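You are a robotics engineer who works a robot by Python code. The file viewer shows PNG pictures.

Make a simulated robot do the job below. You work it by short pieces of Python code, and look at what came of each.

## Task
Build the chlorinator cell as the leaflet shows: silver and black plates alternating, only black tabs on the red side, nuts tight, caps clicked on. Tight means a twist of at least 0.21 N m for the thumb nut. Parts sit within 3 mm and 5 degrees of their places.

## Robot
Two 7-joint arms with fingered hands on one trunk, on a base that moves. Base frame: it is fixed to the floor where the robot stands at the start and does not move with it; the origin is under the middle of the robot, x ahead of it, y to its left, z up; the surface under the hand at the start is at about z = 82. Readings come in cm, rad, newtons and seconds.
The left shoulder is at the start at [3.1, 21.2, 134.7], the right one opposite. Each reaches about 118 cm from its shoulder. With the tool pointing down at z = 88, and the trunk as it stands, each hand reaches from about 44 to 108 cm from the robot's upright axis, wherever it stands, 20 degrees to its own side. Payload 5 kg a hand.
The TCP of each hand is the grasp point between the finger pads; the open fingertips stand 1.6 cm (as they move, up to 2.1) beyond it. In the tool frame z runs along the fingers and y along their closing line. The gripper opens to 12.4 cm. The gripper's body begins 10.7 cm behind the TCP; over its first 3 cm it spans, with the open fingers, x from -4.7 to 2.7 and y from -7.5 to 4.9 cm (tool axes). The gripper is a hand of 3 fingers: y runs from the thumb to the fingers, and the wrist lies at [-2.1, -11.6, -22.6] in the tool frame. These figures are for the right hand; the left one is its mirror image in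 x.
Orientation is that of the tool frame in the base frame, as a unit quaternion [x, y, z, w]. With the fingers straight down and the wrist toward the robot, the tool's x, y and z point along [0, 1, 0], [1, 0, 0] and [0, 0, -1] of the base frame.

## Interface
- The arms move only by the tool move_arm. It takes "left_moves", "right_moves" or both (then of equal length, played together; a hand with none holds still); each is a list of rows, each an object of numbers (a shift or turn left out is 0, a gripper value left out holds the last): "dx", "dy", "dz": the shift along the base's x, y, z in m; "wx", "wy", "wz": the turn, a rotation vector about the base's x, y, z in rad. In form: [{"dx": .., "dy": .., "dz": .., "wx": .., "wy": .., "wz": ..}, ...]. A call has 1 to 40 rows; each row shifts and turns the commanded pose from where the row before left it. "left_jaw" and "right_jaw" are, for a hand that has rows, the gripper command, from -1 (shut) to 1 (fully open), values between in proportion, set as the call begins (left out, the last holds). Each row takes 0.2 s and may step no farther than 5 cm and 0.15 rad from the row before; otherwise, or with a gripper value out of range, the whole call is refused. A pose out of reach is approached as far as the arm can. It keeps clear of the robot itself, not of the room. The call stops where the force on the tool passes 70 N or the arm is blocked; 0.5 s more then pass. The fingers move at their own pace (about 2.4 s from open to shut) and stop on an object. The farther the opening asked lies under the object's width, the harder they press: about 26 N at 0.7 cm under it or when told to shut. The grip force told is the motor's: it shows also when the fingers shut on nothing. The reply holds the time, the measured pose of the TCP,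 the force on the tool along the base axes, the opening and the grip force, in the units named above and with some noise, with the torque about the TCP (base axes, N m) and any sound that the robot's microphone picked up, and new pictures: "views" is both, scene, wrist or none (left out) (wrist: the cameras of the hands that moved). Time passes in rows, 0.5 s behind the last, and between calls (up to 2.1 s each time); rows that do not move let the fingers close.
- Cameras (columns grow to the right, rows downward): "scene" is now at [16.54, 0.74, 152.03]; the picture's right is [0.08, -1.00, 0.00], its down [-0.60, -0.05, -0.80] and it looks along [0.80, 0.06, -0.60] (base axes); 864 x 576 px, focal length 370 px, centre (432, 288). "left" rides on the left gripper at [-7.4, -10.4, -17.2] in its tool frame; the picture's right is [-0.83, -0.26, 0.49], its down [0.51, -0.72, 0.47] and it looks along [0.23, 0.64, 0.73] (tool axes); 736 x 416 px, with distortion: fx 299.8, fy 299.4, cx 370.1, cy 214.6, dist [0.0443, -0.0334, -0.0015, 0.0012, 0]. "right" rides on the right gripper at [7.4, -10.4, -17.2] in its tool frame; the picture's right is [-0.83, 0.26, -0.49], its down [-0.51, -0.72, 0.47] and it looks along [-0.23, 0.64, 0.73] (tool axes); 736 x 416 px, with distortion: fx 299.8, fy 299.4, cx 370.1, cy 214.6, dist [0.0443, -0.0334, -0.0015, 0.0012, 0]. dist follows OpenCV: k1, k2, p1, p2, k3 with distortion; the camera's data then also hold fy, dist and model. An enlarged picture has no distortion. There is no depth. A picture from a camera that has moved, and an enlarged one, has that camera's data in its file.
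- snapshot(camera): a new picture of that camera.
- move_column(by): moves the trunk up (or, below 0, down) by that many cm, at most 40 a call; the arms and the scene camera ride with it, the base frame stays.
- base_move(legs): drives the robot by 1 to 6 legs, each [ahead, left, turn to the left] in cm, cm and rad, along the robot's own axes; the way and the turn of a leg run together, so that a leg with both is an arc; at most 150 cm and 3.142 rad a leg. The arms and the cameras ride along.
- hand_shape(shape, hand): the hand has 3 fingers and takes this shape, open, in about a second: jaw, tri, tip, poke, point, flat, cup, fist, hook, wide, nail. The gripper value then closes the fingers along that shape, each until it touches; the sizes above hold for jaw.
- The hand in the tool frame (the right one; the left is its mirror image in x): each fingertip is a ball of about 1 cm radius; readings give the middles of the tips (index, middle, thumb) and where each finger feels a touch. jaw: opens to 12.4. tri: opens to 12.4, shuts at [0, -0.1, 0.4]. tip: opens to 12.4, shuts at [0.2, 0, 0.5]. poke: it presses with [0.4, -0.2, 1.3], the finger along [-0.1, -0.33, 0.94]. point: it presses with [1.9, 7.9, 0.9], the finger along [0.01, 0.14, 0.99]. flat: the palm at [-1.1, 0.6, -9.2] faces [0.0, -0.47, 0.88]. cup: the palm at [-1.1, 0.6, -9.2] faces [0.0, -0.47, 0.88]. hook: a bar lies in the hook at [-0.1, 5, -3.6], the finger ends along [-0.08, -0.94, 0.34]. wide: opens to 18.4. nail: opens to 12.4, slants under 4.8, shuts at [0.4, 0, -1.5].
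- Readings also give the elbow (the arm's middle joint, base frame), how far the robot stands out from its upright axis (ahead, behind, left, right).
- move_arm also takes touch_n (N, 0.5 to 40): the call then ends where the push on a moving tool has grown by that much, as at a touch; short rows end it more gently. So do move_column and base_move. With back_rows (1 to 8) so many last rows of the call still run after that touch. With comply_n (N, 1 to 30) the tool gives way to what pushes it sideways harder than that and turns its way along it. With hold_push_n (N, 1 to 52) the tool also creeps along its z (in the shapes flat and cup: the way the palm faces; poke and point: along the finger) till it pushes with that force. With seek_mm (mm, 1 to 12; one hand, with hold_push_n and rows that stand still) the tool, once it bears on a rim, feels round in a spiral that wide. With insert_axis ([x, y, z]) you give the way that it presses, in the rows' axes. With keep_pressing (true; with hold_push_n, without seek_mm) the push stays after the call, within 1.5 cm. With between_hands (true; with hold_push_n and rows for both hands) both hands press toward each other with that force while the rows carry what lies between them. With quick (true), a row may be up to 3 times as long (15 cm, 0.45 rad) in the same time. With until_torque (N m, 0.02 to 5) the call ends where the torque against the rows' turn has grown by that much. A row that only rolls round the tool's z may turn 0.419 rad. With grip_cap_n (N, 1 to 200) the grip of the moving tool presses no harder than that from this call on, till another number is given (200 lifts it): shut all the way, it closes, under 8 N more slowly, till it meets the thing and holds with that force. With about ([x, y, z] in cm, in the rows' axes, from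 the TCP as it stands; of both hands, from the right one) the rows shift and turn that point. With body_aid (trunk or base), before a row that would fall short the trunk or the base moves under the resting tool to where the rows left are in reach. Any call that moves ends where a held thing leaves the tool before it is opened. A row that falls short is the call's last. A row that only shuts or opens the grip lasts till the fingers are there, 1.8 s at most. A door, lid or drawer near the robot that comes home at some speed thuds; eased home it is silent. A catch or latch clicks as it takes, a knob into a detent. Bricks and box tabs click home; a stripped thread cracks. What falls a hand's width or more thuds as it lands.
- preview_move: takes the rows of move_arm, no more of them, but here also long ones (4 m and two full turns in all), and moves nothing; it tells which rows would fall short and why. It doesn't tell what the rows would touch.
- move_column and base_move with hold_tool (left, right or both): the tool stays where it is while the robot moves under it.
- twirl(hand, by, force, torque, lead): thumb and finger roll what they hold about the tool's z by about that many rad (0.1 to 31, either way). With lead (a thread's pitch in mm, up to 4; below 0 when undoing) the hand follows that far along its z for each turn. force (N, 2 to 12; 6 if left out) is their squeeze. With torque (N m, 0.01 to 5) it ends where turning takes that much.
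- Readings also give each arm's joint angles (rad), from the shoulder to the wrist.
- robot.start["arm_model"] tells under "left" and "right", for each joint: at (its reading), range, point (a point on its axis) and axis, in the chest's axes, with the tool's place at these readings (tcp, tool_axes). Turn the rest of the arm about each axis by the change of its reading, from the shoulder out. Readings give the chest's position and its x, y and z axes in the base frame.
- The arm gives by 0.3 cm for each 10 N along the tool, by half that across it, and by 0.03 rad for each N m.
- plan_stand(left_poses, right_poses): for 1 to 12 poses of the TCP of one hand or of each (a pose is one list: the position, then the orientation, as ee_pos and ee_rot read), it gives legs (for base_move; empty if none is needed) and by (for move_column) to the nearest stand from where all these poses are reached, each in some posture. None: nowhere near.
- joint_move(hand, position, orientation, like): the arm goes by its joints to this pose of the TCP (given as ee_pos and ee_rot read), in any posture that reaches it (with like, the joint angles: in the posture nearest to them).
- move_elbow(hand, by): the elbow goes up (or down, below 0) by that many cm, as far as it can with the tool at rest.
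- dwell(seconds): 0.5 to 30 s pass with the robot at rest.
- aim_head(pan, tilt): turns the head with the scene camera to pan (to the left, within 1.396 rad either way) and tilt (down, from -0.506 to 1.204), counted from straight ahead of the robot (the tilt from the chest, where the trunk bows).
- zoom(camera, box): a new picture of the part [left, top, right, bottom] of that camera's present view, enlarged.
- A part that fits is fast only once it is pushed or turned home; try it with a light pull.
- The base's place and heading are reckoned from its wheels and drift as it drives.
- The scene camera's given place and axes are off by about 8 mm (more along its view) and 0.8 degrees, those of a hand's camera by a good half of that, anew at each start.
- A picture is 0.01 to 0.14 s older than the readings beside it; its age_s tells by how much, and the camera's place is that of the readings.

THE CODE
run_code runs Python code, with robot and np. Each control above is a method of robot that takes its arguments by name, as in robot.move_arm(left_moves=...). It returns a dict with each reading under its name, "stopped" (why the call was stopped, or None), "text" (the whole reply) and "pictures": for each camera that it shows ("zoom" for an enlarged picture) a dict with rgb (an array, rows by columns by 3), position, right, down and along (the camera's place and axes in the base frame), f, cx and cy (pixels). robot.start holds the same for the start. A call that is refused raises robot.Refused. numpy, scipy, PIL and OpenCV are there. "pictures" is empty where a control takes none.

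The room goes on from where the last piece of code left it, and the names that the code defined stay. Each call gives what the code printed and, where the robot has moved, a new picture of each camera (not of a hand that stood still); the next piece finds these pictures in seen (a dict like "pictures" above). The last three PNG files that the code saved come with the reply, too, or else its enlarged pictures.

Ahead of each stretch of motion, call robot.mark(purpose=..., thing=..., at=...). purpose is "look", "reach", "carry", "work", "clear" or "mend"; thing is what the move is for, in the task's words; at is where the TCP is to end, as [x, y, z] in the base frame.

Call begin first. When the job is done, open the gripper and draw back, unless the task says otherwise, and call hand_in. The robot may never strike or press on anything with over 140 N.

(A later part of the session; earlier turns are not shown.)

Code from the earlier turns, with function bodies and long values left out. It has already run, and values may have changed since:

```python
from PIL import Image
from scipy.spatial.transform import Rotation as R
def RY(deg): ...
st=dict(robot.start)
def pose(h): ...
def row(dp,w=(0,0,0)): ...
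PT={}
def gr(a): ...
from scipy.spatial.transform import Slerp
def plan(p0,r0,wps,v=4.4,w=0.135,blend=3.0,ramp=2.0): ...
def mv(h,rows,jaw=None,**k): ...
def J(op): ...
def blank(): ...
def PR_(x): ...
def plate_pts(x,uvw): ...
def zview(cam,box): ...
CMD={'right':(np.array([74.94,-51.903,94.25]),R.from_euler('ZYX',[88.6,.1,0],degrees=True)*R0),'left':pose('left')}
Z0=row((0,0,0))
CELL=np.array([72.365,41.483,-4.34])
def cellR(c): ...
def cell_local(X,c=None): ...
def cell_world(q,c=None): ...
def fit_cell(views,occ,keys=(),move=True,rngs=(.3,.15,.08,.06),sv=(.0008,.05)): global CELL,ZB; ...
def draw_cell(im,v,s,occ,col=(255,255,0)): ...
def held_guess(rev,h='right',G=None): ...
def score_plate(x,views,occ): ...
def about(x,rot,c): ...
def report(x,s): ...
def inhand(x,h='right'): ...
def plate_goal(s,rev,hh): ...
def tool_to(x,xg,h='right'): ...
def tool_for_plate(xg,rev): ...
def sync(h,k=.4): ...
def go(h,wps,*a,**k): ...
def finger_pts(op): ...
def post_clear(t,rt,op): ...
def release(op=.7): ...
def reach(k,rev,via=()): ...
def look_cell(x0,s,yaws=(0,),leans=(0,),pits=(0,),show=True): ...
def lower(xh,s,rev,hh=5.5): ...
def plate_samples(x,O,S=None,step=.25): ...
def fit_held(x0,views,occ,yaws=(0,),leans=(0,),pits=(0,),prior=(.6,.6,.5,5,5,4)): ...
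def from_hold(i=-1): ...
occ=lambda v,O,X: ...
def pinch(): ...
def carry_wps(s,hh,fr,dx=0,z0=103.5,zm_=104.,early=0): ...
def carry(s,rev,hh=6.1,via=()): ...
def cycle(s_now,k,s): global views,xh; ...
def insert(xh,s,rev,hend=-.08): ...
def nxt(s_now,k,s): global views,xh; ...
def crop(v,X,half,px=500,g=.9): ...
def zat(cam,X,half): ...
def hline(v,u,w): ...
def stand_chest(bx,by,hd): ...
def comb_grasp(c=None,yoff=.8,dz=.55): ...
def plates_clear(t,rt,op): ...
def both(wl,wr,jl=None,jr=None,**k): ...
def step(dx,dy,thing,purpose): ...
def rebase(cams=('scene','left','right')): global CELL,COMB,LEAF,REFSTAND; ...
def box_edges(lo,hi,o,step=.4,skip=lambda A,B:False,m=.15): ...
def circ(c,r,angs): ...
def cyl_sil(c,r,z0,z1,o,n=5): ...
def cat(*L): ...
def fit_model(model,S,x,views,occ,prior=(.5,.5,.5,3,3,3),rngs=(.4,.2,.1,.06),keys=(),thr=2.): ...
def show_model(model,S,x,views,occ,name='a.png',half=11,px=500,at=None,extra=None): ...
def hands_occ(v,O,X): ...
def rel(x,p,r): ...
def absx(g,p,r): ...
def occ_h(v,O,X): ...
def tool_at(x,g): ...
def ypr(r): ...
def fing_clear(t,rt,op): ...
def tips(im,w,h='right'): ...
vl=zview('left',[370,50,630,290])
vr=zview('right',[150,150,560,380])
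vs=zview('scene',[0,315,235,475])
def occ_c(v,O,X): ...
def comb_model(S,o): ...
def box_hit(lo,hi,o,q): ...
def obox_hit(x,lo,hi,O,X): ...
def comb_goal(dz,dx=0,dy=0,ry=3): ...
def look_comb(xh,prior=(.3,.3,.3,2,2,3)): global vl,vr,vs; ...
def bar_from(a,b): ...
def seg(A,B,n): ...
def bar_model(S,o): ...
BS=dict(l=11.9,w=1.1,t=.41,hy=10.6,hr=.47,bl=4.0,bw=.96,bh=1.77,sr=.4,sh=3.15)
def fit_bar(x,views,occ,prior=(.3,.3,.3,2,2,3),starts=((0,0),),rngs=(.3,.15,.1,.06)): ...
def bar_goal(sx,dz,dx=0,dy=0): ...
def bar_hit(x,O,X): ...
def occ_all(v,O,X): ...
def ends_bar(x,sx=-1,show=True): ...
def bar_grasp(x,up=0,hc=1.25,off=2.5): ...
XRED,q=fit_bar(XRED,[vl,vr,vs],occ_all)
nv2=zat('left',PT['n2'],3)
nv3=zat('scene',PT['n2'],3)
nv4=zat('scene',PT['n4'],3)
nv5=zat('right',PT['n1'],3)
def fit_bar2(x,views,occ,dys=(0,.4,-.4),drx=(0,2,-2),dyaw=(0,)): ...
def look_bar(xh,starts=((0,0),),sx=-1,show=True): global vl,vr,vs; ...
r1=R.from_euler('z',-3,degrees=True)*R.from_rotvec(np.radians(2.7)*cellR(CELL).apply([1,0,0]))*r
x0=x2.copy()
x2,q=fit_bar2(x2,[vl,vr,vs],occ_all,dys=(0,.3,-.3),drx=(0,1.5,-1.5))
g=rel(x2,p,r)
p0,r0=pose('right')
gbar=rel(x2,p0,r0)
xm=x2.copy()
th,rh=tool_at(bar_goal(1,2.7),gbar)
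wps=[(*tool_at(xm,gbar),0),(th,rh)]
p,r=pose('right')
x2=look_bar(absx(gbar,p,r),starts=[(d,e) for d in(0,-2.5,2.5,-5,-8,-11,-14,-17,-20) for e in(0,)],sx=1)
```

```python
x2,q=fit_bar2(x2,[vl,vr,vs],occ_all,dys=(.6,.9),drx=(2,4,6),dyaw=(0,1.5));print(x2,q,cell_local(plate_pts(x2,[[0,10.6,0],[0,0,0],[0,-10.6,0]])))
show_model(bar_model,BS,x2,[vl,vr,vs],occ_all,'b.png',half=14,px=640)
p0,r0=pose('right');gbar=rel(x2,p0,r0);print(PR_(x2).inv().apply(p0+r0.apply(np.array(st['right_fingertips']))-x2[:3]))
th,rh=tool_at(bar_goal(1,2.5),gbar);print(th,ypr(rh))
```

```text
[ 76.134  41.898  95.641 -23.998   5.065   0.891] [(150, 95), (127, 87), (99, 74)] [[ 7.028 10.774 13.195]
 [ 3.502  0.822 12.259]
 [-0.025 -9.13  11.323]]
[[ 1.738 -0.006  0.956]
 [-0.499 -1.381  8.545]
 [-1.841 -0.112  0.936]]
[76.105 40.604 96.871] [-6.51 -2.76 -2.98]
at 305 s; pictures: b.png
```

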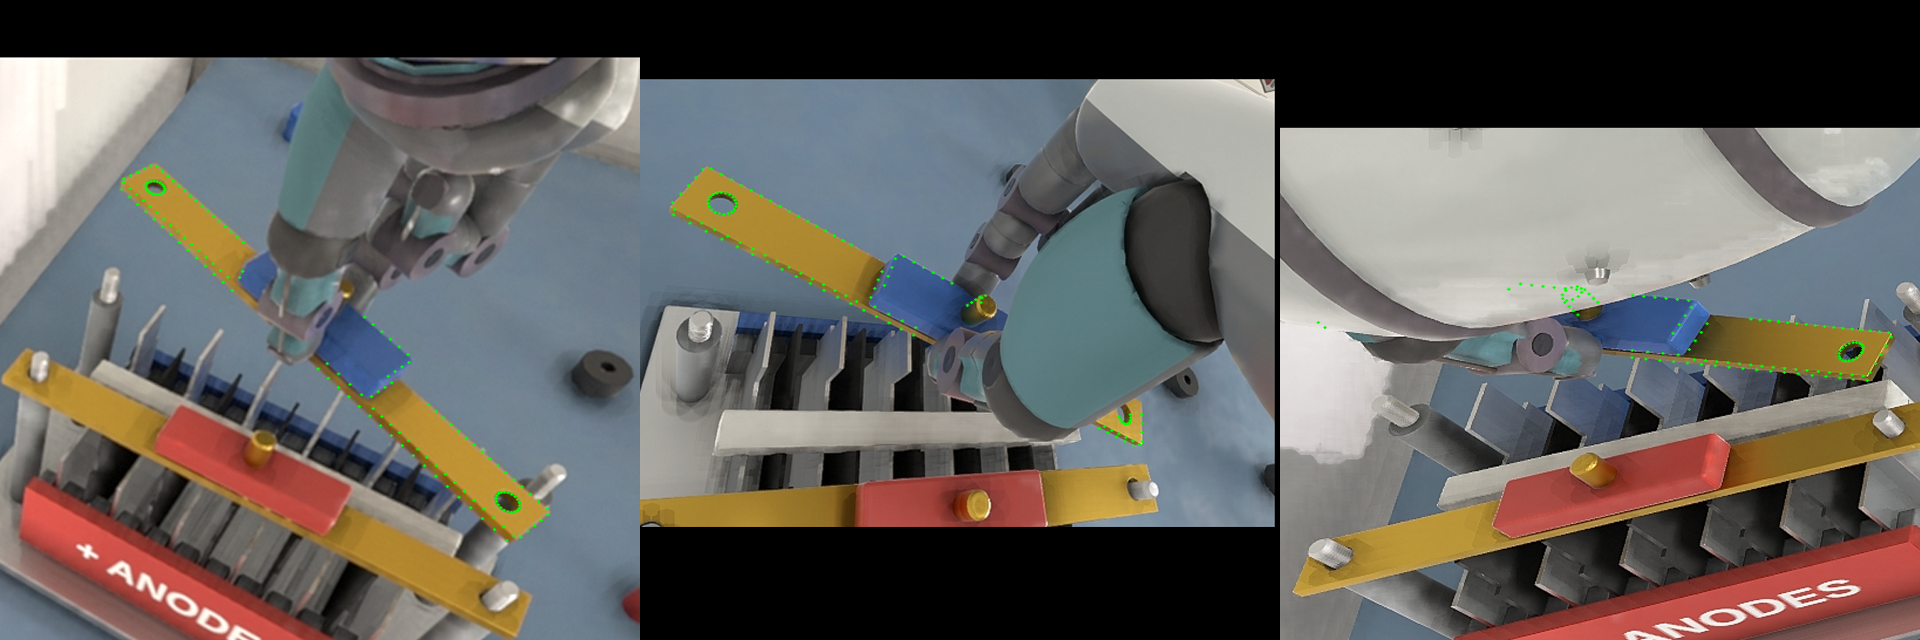

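```python
xm=x2.copy();xm[3]+=5;xm[4]=0;xm[5]=0;xm[:2]=(x2[:2]+bar_goal(1,0)[:2])/2
th,rh=tool_at(bar_goal(1,2.2),gbar)
wps=[(*tool_at(xm,gbar),0),(th,rh)]
robot.mark(purpose='mend',thing='blue bar',at=th.tolist())
o=go('right',wps,v=.5,w=.05,ramp=2,hold=1)
p,r=pose('right');print(st['right_fingertips'])
x2=look_bar(absx(gbar,p,r),starts=[(d,e) for d in(0,-2,2) for e in(0,1.5,-1.5)],sx=1)
```

```text
t 307.1 right [76.16 40.76 96.54] ypr [-6.5  -2.77 -3.09] F [0.0, 0.4, -2.9] T [-0.03, -0.01, 0.03] open 1.43 grip 26.2 q [1.517, 0.141, -1.545, 1.511, 0.616, -1.756, 1.768] elbow [66.53, -2.66, 120.98] right joints allow a turn about the tool's z of: [1.396, -4.189]
   err [ 0.055  0.156 -0.031] [-0.113 -0.001  0.008]
[[0.55, 1.52, 0.58], [-1.3, -0.3, -7.02], [0.31, -2.05, 0.44]]
[[(310, 0.013)], [(114, 0.013)], [(257, 0.007)]] [-0.032  0.024  0.01   0.033 -0.115  0.028]
[76.024 41.24  95.049 -4.478 -0.113 -0.01 ] [75.989 41.218 95.008 -6.945  0.466 -0.371] [(169, 127), (158, 132)] -2.4584736079909444
[[ 0.464  0.123  2.213]
 [-0.445  0.143  2.04 ]]
at 307 s; pictures: scene, right, a.png
```

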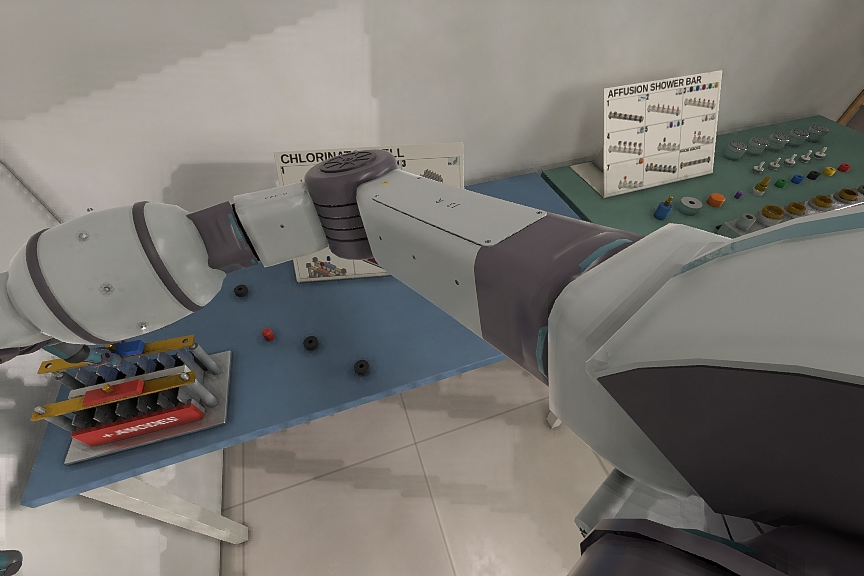

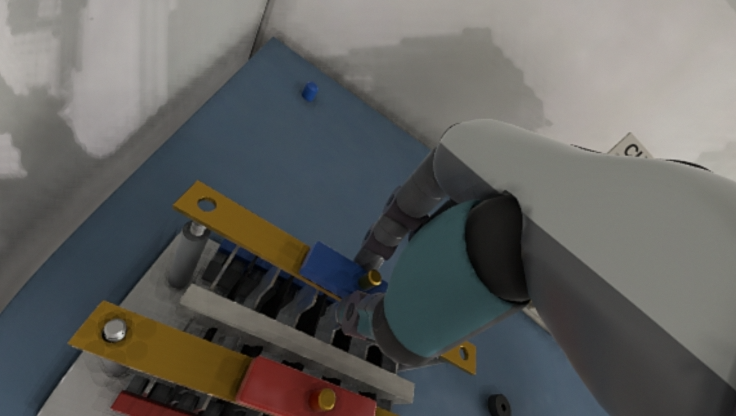

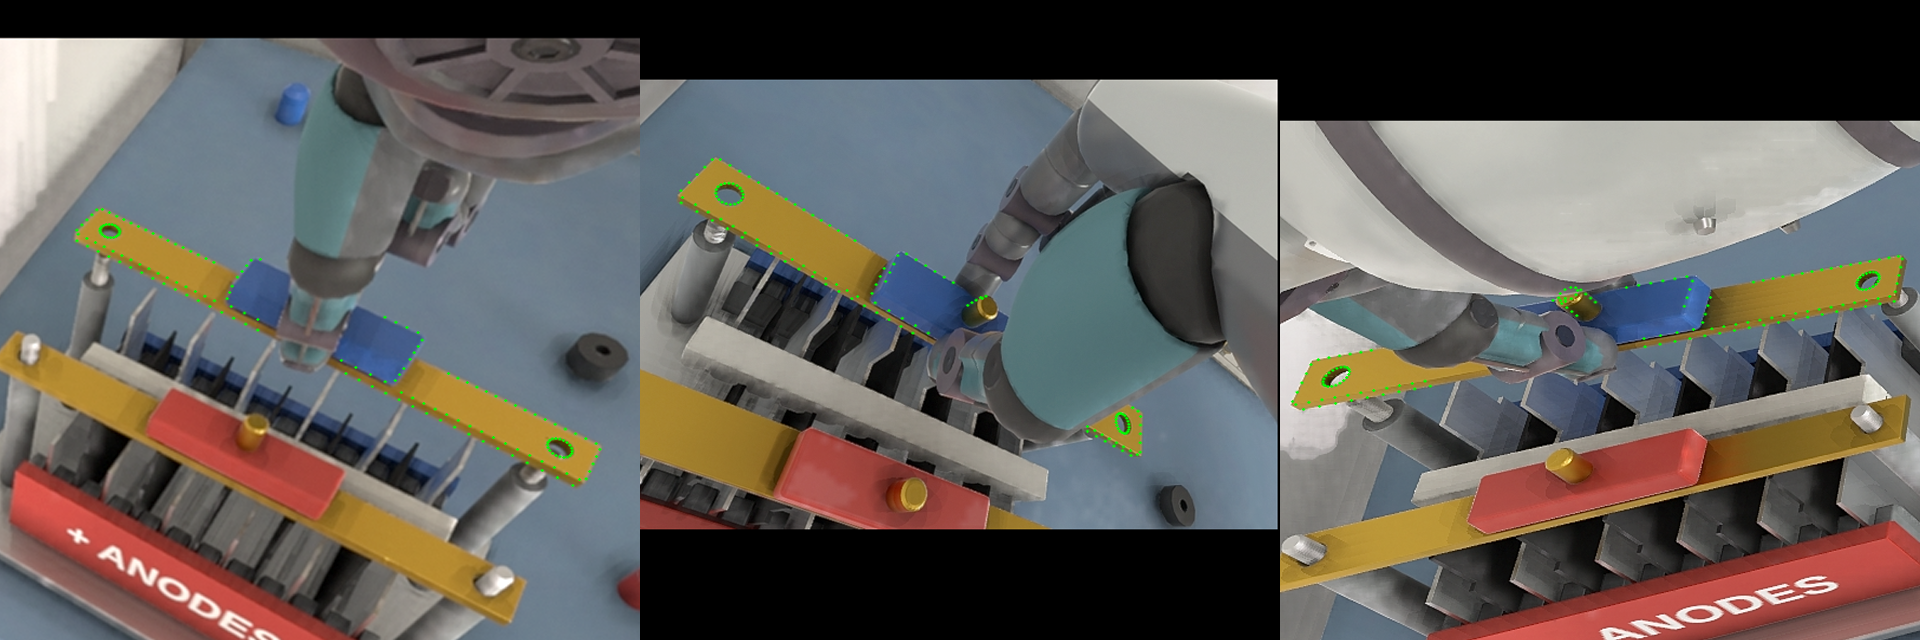

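```python
p,r=pose('right');gbar=rel(x2,p,r)
th,rh=tool_at(bar_goal(1,1.85),gbar)
o=go('right',[(th,rh)],v=.25,w=.018,ramp=1)
p,r=pose('right');print(st['right_fingertips'])
x2=look_bar(absx(gbar,p,r),starts=[(0,0),(-1.5,0),(1.5,0),(-3,0),(3,0)],sx=1,show=False);x3=ends_bar(x2,1)
```

```text
t 308.3 right [76.06 40.61 96.27] ypr [-4.29 -2.73 -3.63] F [-0.1, -0.1, -3.0] T [0.0, 0.01, -0.04] open 1.43 grip 26.4 q [1.517, 0.148, -1.552, 1.515, 0.614, -1.733, 1.735] elbow [66.72, -3.26, 121.52] right joints allow a turn about the tool's z of: [1.571, -4.189]
   err [-0.11  -0.038  0.005] [-0.1   -0.327 -0.282]
[[0.55, 1.52, 0.58], [-1.3, -0.3, -7.02], [0.31, -2.05, 0.44]]
[[(301, 0.013)], [(116, 0.017)], [(251, 0.007)]] [-0.012 -0.025  0.018  0.023  0.008  0.032]
[75.869 41.047 94.734 -4.768 -0.073 -0.334] [76.034 41.171 94.704 -4.653  0.022 -0.37 ] [(170, 123), (163, 134)] -0.16709102558438893
[[0.089 0.09  1.827]
 [0.027 0.09  1.819]]
[75.989 41.142 94.741 -4.591  0.046 -0.72 ] [(67, 63), (50, 49), (52, 48), (53, 48), (26, 25), (54, 50), (171, 124), (130, 111), (162, 120)] -0.1052311331623006
[[ 0.035  0.057  1.868]
 [-0.004  0.057  1.851]]
at 308 s; pictures: scene, right, a.png
```

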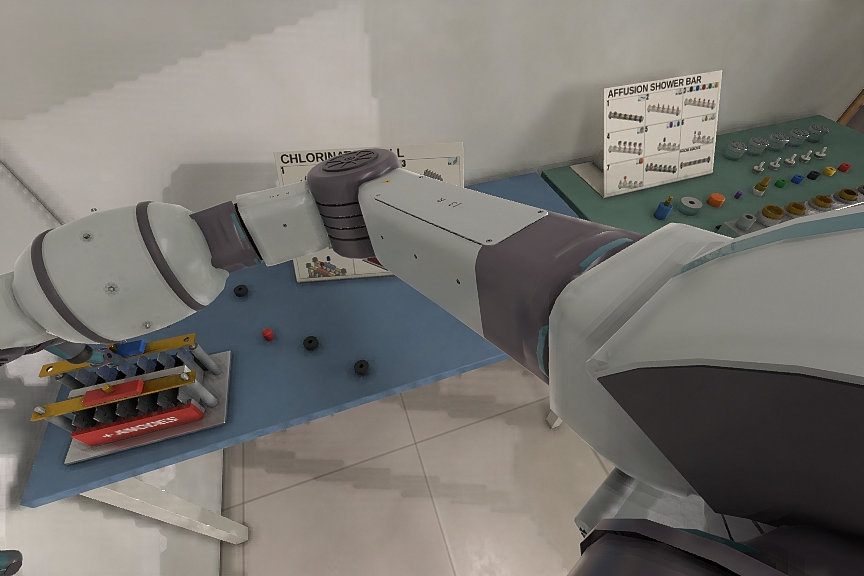

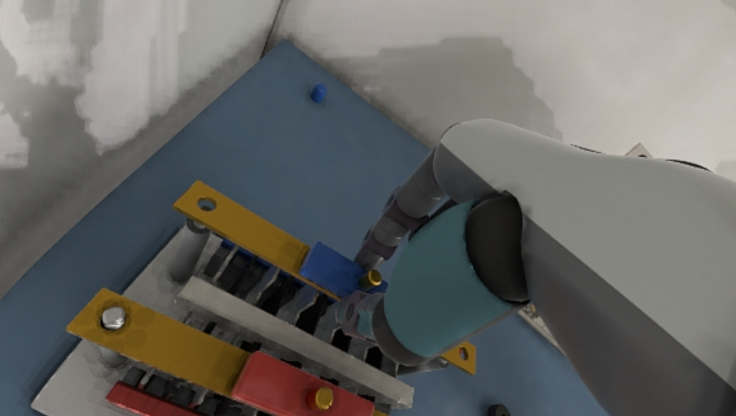

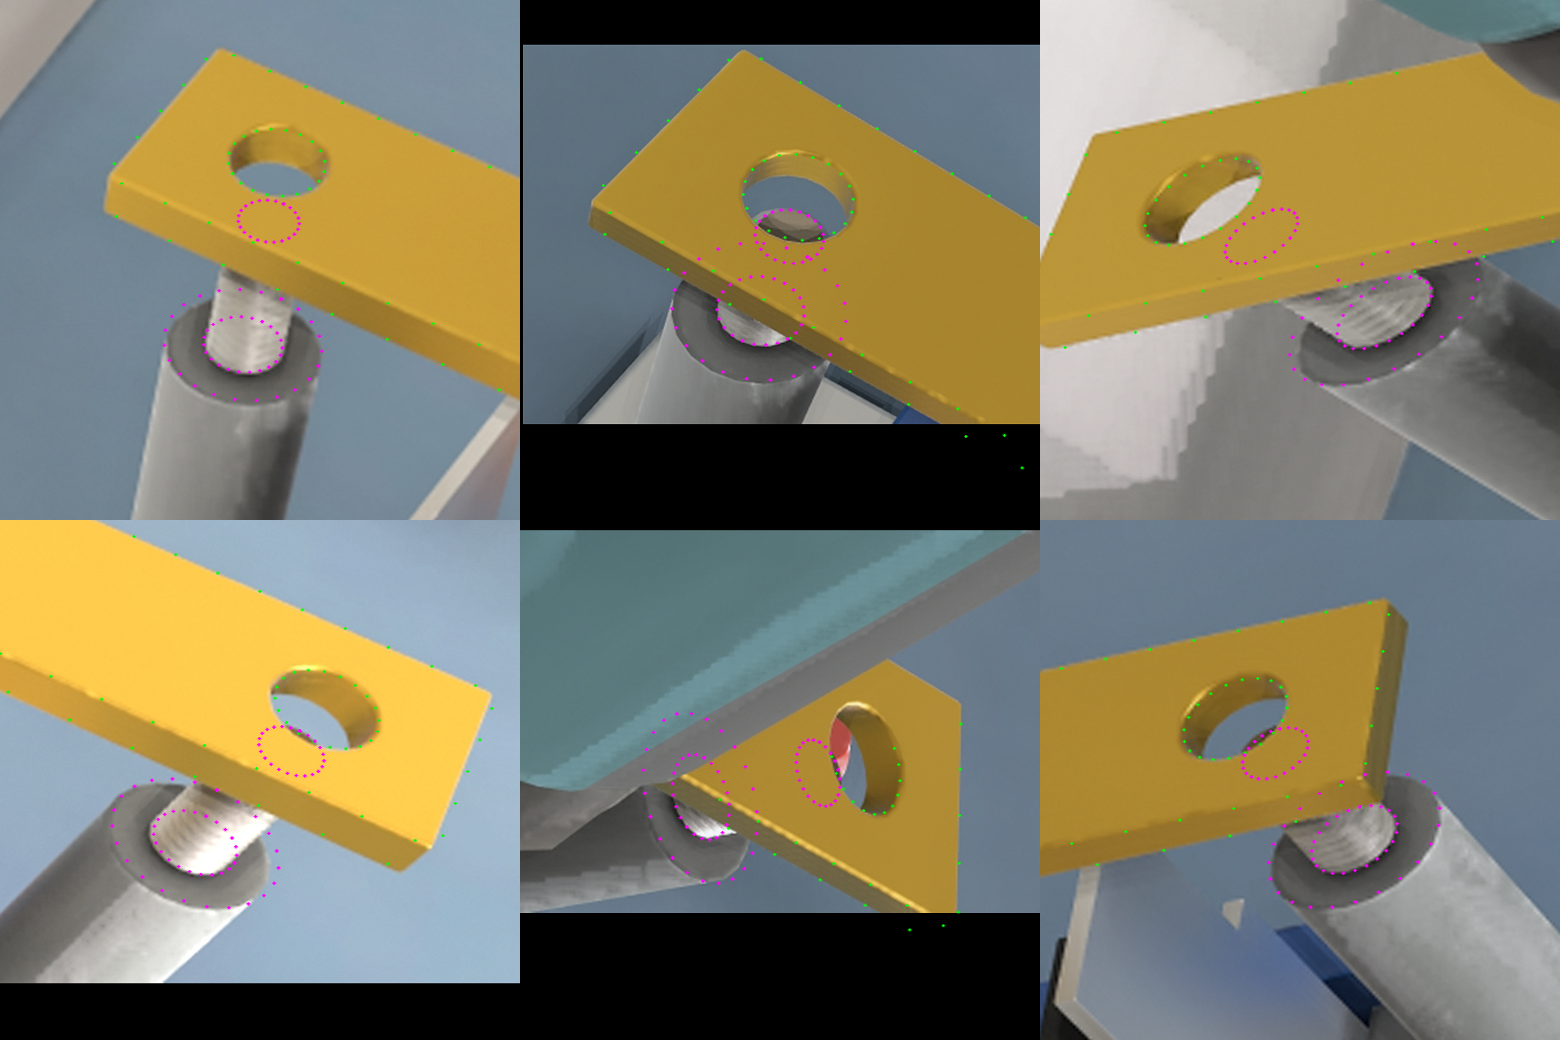

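```python
p,r=CMD['right'];p0,r0=pose('right');gbar=rel(x3,p0,r0);d=cellR(CELL).apply([-.03,-.05,0])
robot.mark(purpose='carry',thing='blue bar',at=(p0+[0,0,-1.85]).tolist())
o=go('right',[(p+d+[0,0,-.4],r,0),(p+d+[0,0,-1.95],r)],v=.4,ramp=0,touch_n=6)
p,r=pose('right');print(st['right_fingertips'])
x2=look_bar(absx(gbar,p,r),starts=[(0,0),(0,2),(0,-2)],sx=1,show=False);x3=ends_bar(x2,1)
```

```text
t 309.8 right [76.23 40.49 94.47] ypr [-4.29 -2.73 -3.63] F [-0.4, 0.1, -0.9] T [0.02, 0.02, -0.05] open 1.43 grip 25.9 q [1.504, 0.147, -1.573, 1.501, 0.606, -1.709, 1.747] elbow [66.73, -2.99, 120.11] right joints allow a turn about the tool's z of: [1.571, -4.189]
   err [ 0.094 -0.11   0.155] [-0.1   -0.327 -0.282]
[[0.55, 1.52, 0.58], [-1.3, -0.3, -7.02], [0.31, -2.05, 0.44]]
[[(285, 0.014)], [(94, 0.023)], [(232, 0.008)]] [-0.016  0.018  0.002 -0.028 -0.086 -0.009]
[76.159 41.022 92.941 -4.591  0.046 -0.72 ] [76.081 41.067 92.829 -4.606 -0.03  -0.345] [(150, 102), (139, 103)] -0.11990960071237211
[[ 0.136 -0.011 -0.058]
 [ 0.092 -0.011 -0.047]]
[76.087 41.06  92.828 -4.631 -0.048 -0.713] [(53, 47), (17, 15), (45, 44), (51, 50), (16, 13), (51, 51), (152, 101), (74, 41), (139, 102)] -0.14456038066953347
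[[ 0.147 -0.017 -0.062]
 [ 0.093 -0.017 -0.044]]
at 310 s; pictures: scene, right, a.png
```

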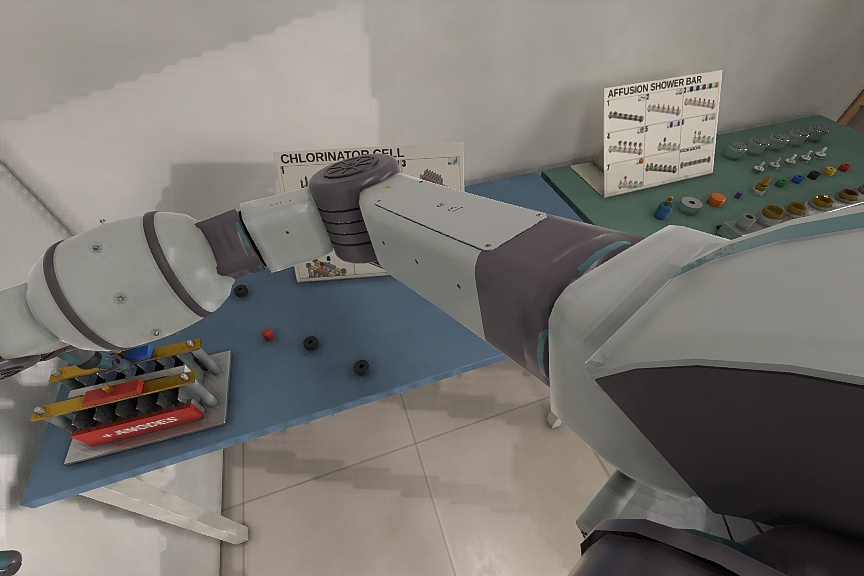

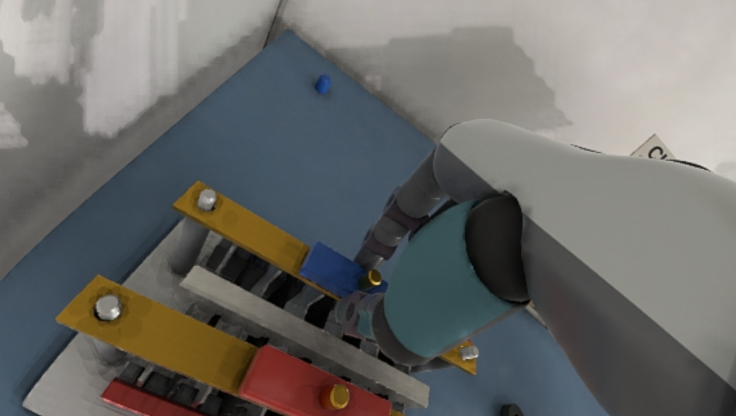

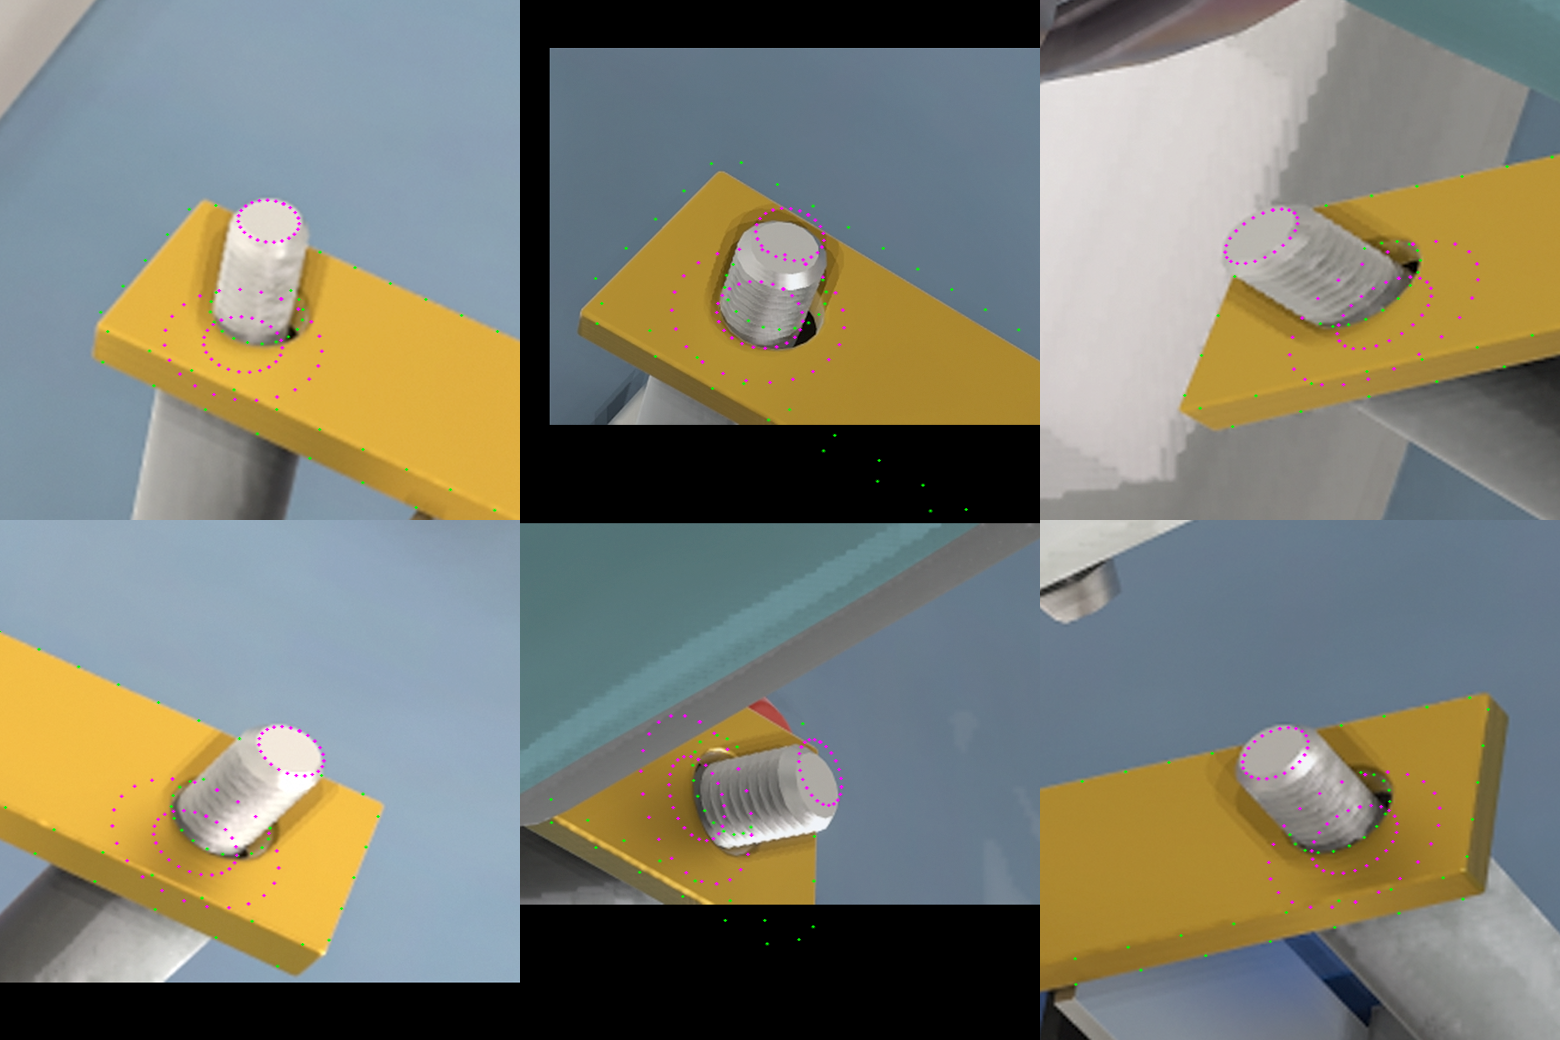

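```python
XBLUE=x3.copy();FIXED=[XRED,XBLUE]
def post(sx,sy,z=11.1): return cell_world([sx*3.4,sy*10.6,z])
def prev(h,wps):
    p,r=CMD[h];rows=[]
    for w in wps:
        n=max(1,int(np.ceil((w[1]*r.inv()).magnitude()/.6)))
        rows+=[row((w[0]-p)/n,(w[1]*r.inv()).as_rotvec()/n)]*n;p,r=w[0],w[1]
    return robot.preview_move(**{h+'_moves':rows})['text'].split('\n')[0][:150]
for sx,sy in((1,1),(-1,1),(1,-1),(-1,-1)):
    for yaw in(-30,0,40,80,120):
        print(sx,sy,yaw,prev('right',[(post(sx,sy,12),RY(yaw))]))
for n in('n1','n2','n3','n4'):
    for yaw in(0,40,80):
        print(n,PT[n],yaw,prev('right',[(PT[n]+[0,0,12],RY(yaw)),(PT[n],RY(yaw))]))
blank()
```

```text
1 1 -30 every row is in reach
1 1 0 every row is in reach
1 1 40 every row is in reach
1 1 80 every row is in reach
1 1 120 every row is in reach
-1 1 -30 every row is in reach
-1 1 0 every row is in reach
-1 1 40 every row is in reach
-1 1 80 every row is in reach
-1 1 120 every row is in reach
1 -1 -30 every row is in reach
1 -1 0 every row is in reach
1 -1 40 every row is in reach
1 -1 80 every row is in reach
1 -1 120 every row is in reach
-1 -1 -30 every row is in reach
-1 -1 0 every row is in reach
-1 -1 40 every row is in reach
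-1 -1 80 every row is in reach
-1 -1 120 every row is in reach
n1 [95.915 25.19  83.954] 0 every row is in reach
n1 [95.915 25.19  83.954] 40 every row is in reach
n1 [95.915 25.19  83.954] 80 every row is in reach
n2 [75.239 11.688 83.952] 0 every row is in reach
n2 [75.239 11.688 83.952] 40 every row is in reach
n2 [75.239 11.688 83.952] 80 every row is in reach
n3 [65.864  2.909 83.942] 0 every row is in reach
n3 [65.864  2.909 83.942] 40 every row is in reach
n3 [65.864  2.909 83.942] 80 every row is in reach
n4 [ 65.83  -27.933  83.941] 0 every row is in reach
n4 [ 65.83  -27.933  83.941] 40 every row is in reach
n4 [ 65.83  -27.933  83.941] 80 every row is in reach
at 310 s; pictures: scene, a.png
```

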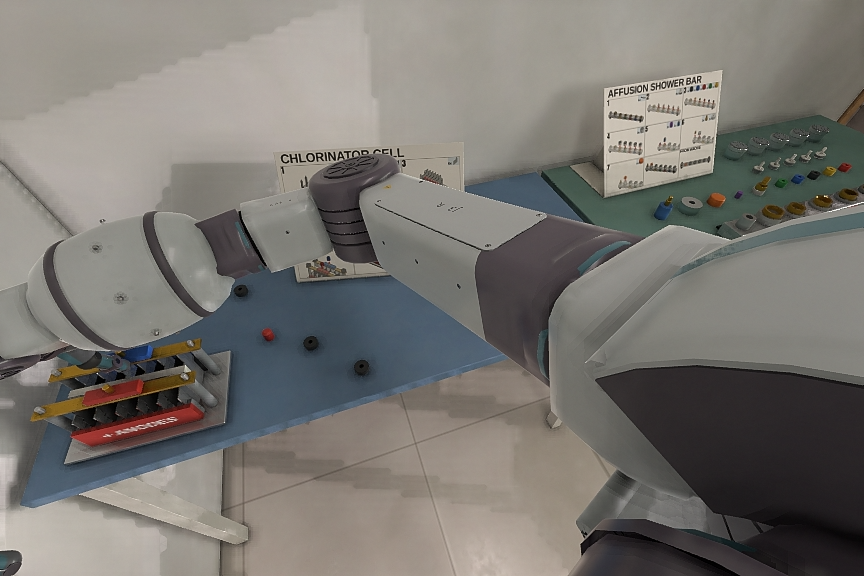

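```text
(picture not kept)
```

```python
NS=dict(r=1.47,h=1.25,hr=.43)
def nut_model(S,o):
    """origin: centre of the top face"""
    a=np.arange(13)*np.pi/6;Vt=np.stack([np.cos(a),np.sin(a),0*a],1)*S['r'];L=[];vis=[]
    for i in range(12):
        A,B=Vt[i],Vt[i+1];L.append(seg(A+(B-A)*.2,A+(B-A)*.8,3));m=a[i]+np.pi/12;vis.append(o[0]*np.cos(m)+o[1]*np.sin(m)>1.42)
    for i in range(12):
        A,B=Vt[i]-[0,0,S['h']],Vt[i+1]-[0,0,S['h']]
        if vis[i]: L.append(seg(A+(B-A)*.2,A+(B-A)*.8,3))
        if vis[i]!=vis[i-1]: L.append(seg(Vt[i]-[0,0,.25],A+[0,0,.25],4))
    return cat(*L,circ([0,0,0],S['hr'],np.linspace(0,2*np.pi,16,endpoint=False)))
def fit_nut(x,views,occ,prior=(.3,.3,.3,20,5,5),yaws=(0,10,20),offs=((0,0,0),),rngs=(.3,.15,.08,.05),S=None,keys=()):
    res=[]
    for d in offs:
        for a in yaws:
            x0=np.array(x,float);x0[3]+=a;x0[:3]+=d;e=(PR_(x)*R.from_euler('z',a,degrees=True)).as_euler('ZXY',degrees=True);x0[3:]=e;S1=dict(S or NS)
            y,q=fit_model(nut_model,S1,x0,views,occ,prior=prior,rngs=rngs,keys=keys);res.append((sum(b for a,b in q),y,q,S1))
    b=max(res,key=lambda a:a[0]);return (b[1],b[2]) if not keys else b[1:]
noocc=lambda v,O,X: np.zeros(len(X),bool)
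y,q,S=fit_nut(np.r_[PT['n2'],0,0,0],[nv2,nv3],noocc,prior=(.3,.3,.3,20,.1,.1),keys=('r','h','hr'));print(y,q,S)
y4,q,S4=fit_nut(np.r_[PT['n4'],0,0,0],[nv4],noocc,prior=(.3,.3,.01,20,.1,.1),keys=('r','h','hr'));print(y4,q,S4)
y1,q,S1=fit_nut(np.r_[PT['n1'],0,0,0],[nv5],noocc,prior=(.3,.3,.01,20,.1,.1),keys=('r','h','hr'));print(y1,q,S1)
Image.fromarray(np.hstack([show_model(nut_model,S,y,[nv2,nv3],noocc,None,half=2.6,px=450,at=y[:3]-[0,0,.6]),show_model(nut_model,S4,y4,[nv4],noocc,None,half=2.6,px=450,at=y4[:3]-[0,0,.6]),show_model(nut_model,S1,y1,[nv5],noocc,None,half=2.6,px=450,at=y1[:3]-[0,0,.6])])).save('a.png')
```

```text
[75.324 11.719 83.942 -2.433 -0.009 -0.014] [(76, 69), (53, 42)] {'r': 1.5070549349310747, 'h': 1.177466512081228, 'hr': 0.42401302154343984}
[ 65.831 -27.9    83.941  -4.791   0.008   0.008] [(78, 70)] {'r': 1.4888112258282313, 'h': 1.2239206157288116, 'hr': 0.43038518144181503}
[95.911 25.227 83.954  0.827 -0.013  0.015] [(69, 67)] {'r': 1.4986532699960011, 'h': 1.1985814415417717, 'hr': 0.43217880725251706}
at 310 s; pictures: a.png
```

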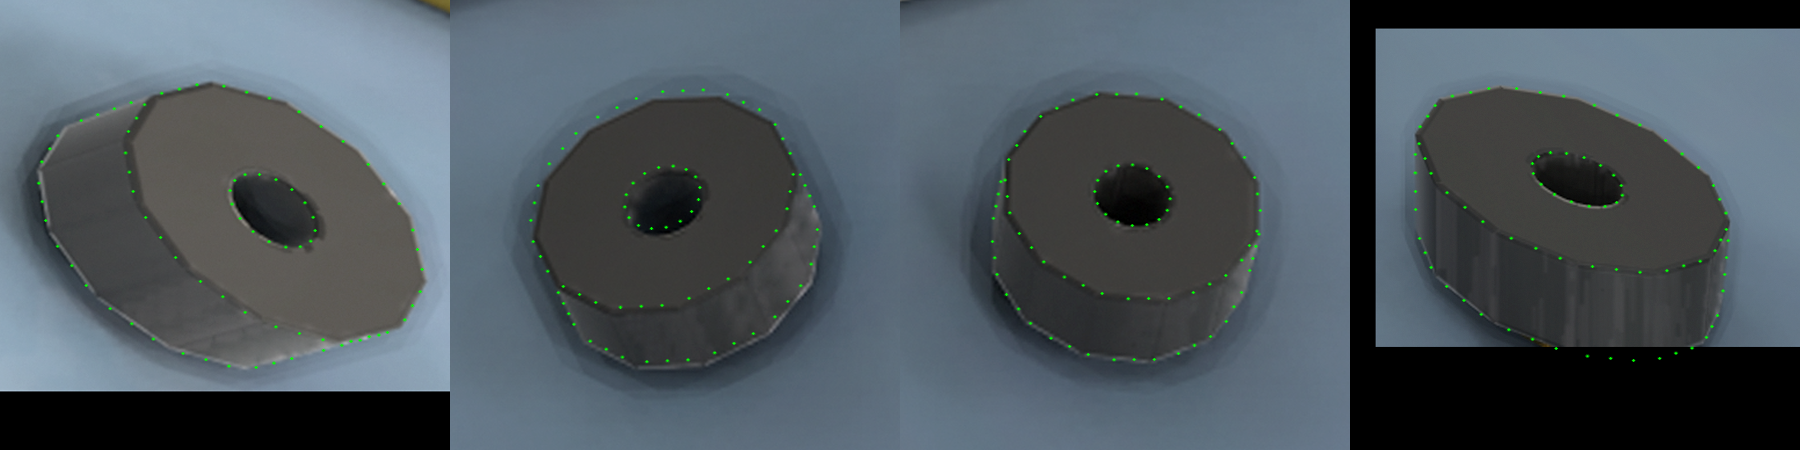

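```python
NS=dict(r=1.495,h=1.2,hr=.43)
XN={'n1':y1,'n2':np.r_[PT['n2'],y[3],0,0],'n4':y4,'n3':np.r_[PT['n3'],0,0,0]}
def nut_grasp(x,yaw,up=0):
    k=np.round((yaw+2-x[3]-15)/30);rt=RY(x[3]+15+30*k-2)
    return np.r_[x[:2],83.97+up]-rt.apply([.1,-.08,0]),rt
tg,rg=nut_grasp(XN['n1'],45);print(tg,ypr(rg));p,r=CMD['right']
sl=Slerp([0,1],R.concatenate([r,rg]))
wps=[(p+[0,0,3.4],r,0),(p+[5,-4,4.6],sl(.25),2),(tg+[-1,1,11],rg,4),(tg+[0,0,3],rg)]
_=go('right',wps+[(tg,rg)],dry=True)
robot.mark(purpose='clear',thing='blue bar',at=(p+[0,0,3.4]).tolist())
o=mv('right',[row([0,0,.15],[0,0,0]),Z0]+plan(p,r,[(p+[0,0,3.2],r)],v=1.6,ramp=1),J(4.4));CMD['right']=(p+[0,0,3.35],r)
robot.mark(purpose='reach',thing='thumb nut',at=tg.tolist())
o=go('right',wps[1:],v=3.8)
def look_nut(x,cams=('right','left','scene'),occ=None,half=3.6,**k):
    global NV
    NV=[]
    for c in cams:
        try: NV.append(zat(c,x[:3]-[0,0,.5],half*1.5))
        except Exception as e: print(c,'not seen')
    y,q=fit_nut(x,NV,occ or occ_h,**k);print(np.array(x),y,q)
    show_model(nut_model,NS,y,NV,occ or occ_h,'a.png',half=half,px=560,at=y[:3]-[0,0,.6]);return y
y=look_nut(XN['n1'],cams=('right',),prior=(.3,.3,.01,10,.1,.1),yaws=(0,));print(st['right_fingertips'])
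```

```text
[96.038 25.21  83.97 ] [43.83  0.    0.  ]
12 every row is in reach
right fingertips at the last pose, as now bent (base frame): [[96.7, 26.7, 83.5], [96.6, 24.2, 91.1], [94.2, 24.1, 83.6]]
t 311.5 right [75.92 40.52 97.68] ypr [-4.29 -2.73 -3.63] F [-0.3, 0.0, 0.2] T [0.01, -0.02, 0.0] open 4.55 grip 0.0 q [1.536, 0.154, -1.55, 1.531, 0.634, -1.744, 1.738] elbow [67.0, -3.61, 122.0] right joints allow a turn about the tool's z of: [1.571, -4.189]
t 314.4 right [96.15 25.35 86.93] ypr [43.48  0.32 -0.14] F [-0.5, -0.2, -0.5] T [0.0, 0.01, 0.03] open 4.55 grip 0.1 q [1.471, 0.527, -1.56, 1.279, 1.007, -0.752, 0.541] elbow [68.07, -21.45, 120.64] right joints allow a turn about the tool's z of: [2.269, -1.396]
   err [ 0.112  0.14  -0.04 ] [-0.316  0.135 -0.344]
[95.911 25.227 83.954  0.827 -0.013  0.015] [95.917 25.295 83.954  0.373 -0.017  0.009] [(56, 56)]
[[0.05, 3.28, 0.47], [-1.25, -0.49, -5.69], [0.04, -3.35, 0.29]]
at 314 s; pictures: scene, right, a.png
```

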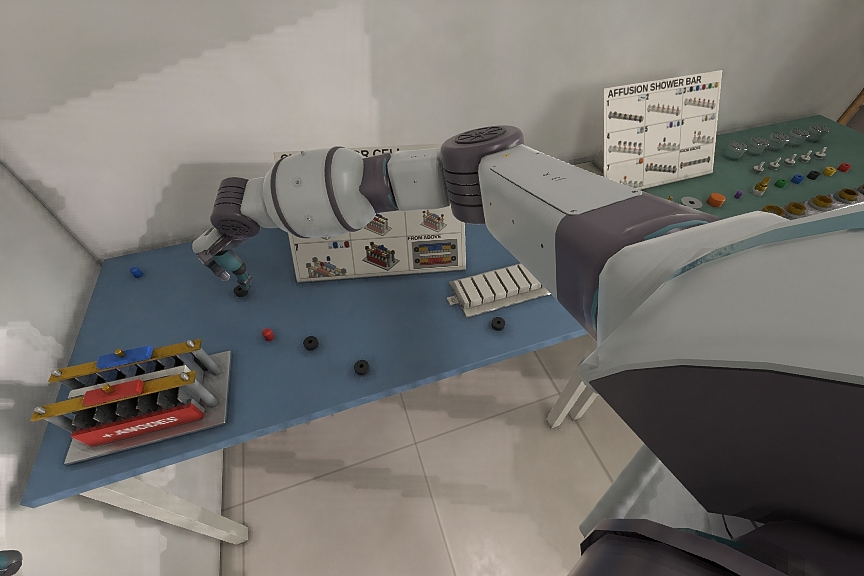

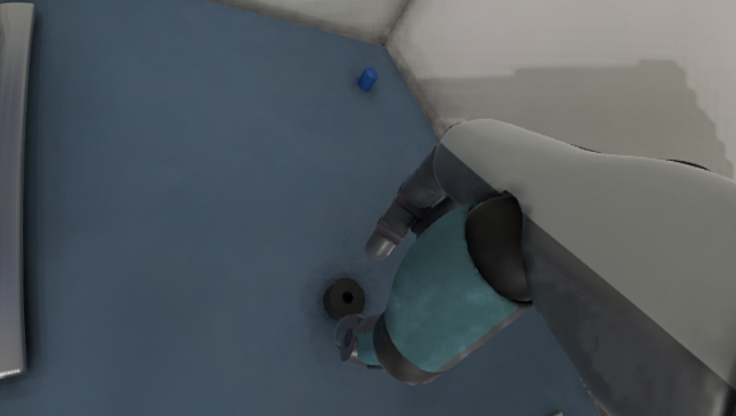

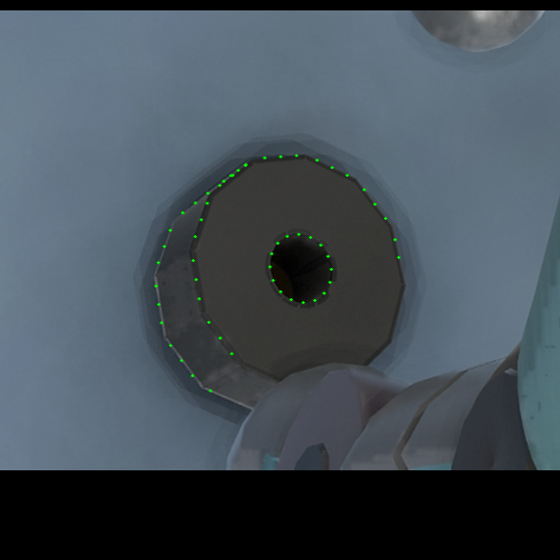

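```python
vl=zview('left',[350,40,640,290]);vs=zview('scene',[0,300,240,475]);print([fit_cell([v],occ_all,move=False) for v in(vl,vs)])
FIXED=[];XBLUE,q=fit_bar(XBLUE,[vl,vs],occ_all);XRED,q2=fit_bar(XRED,[vl,vs],occ_all);FIXED=[XRED,XBLUE]
for x in FIXED: print(cell_local(plate_pts(x,[[0,10.6,0],[0,-10.6,0]])))
y[:2]=(y[:2]+XN['n1'][:2])/2
def nut_grasp(x,yaw,up=0):
    k=np.round((yaw+1-x[3]-15)/30);rt=RY(x[3]+15+30*k-1)
    return np.r_[x[:2],83.97+up]-rt.apply([.07,-.06,0]),rt
tg,rg=nut_grasp(y,45)
o=go('right',[(tg,rg)],v=1.5,ramp=1)
if not o['stopped'] and abs(o['right_contact_force'][2])<4:
    o=mv('right',[Z0]*2,-1,grip_cap_n=10)
print(st['right_fingertips'],st.get('right_touch'))
y=look_nut(y,prior=(.3,.3,.2,10,3,3),yaws=(0,10,-10))
```

```text
[[(292, 0.013)], [(232, 0.006)]]
[[ -3.353  10.715   9.443]
 [ -3.309 -10.485   9.488]]
[[  3.481  10.6     9.41 ]
 [  3.436 -10.599   9.407]]
t 315.4 right [96.07 25.25 84.11] ypr [44.46  0.26  0.02] F [-0.2, 0.1, 1.2] T [-0.03, -0.04, 0.01] open 4.55 grip 0.0 q [1.449, 0.511, -1.58, 1.239, 1.014, -0.703, 0.515] elbow [67.59, -20.73, 119.69] right joints allow a turn about the tool's z of: [2.269, -1.222]
   err [ 0.064 -0.003  0.14 ] [-0.167  0.195  0.088]
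t 317.5 right [96.03 25.24 84.06] ypr [44.61  0.26  0.02] F [-0.6, 0.3, 0.3] T [0.04, 0.0, -0.01] open 2.56 grip 9.5 q [1.447, 0.511, -1.58, 1.241, 1.012, -0.703, 0.515] elbow [67.5, -20.91, 119.5] right joints allow a turn about the tool's z of: [2.269, -1.222]
[[0.28, 2.1, 0.52], [-1.29, -0.51, -6.74], [-0.02, -2.27, 0.25]] [[0.12, 1.36, 0.45], None, [0.15, -1.52, 0.35]]
[95.914 25.261 83.954  0.373 -0.017  0.009] [95.943 25.278 84.017  3.568  1.359 -0.613] [(32, 30), (38, 33), (27, 24)]
at 317 s; pictures: scene, right, a.png
```

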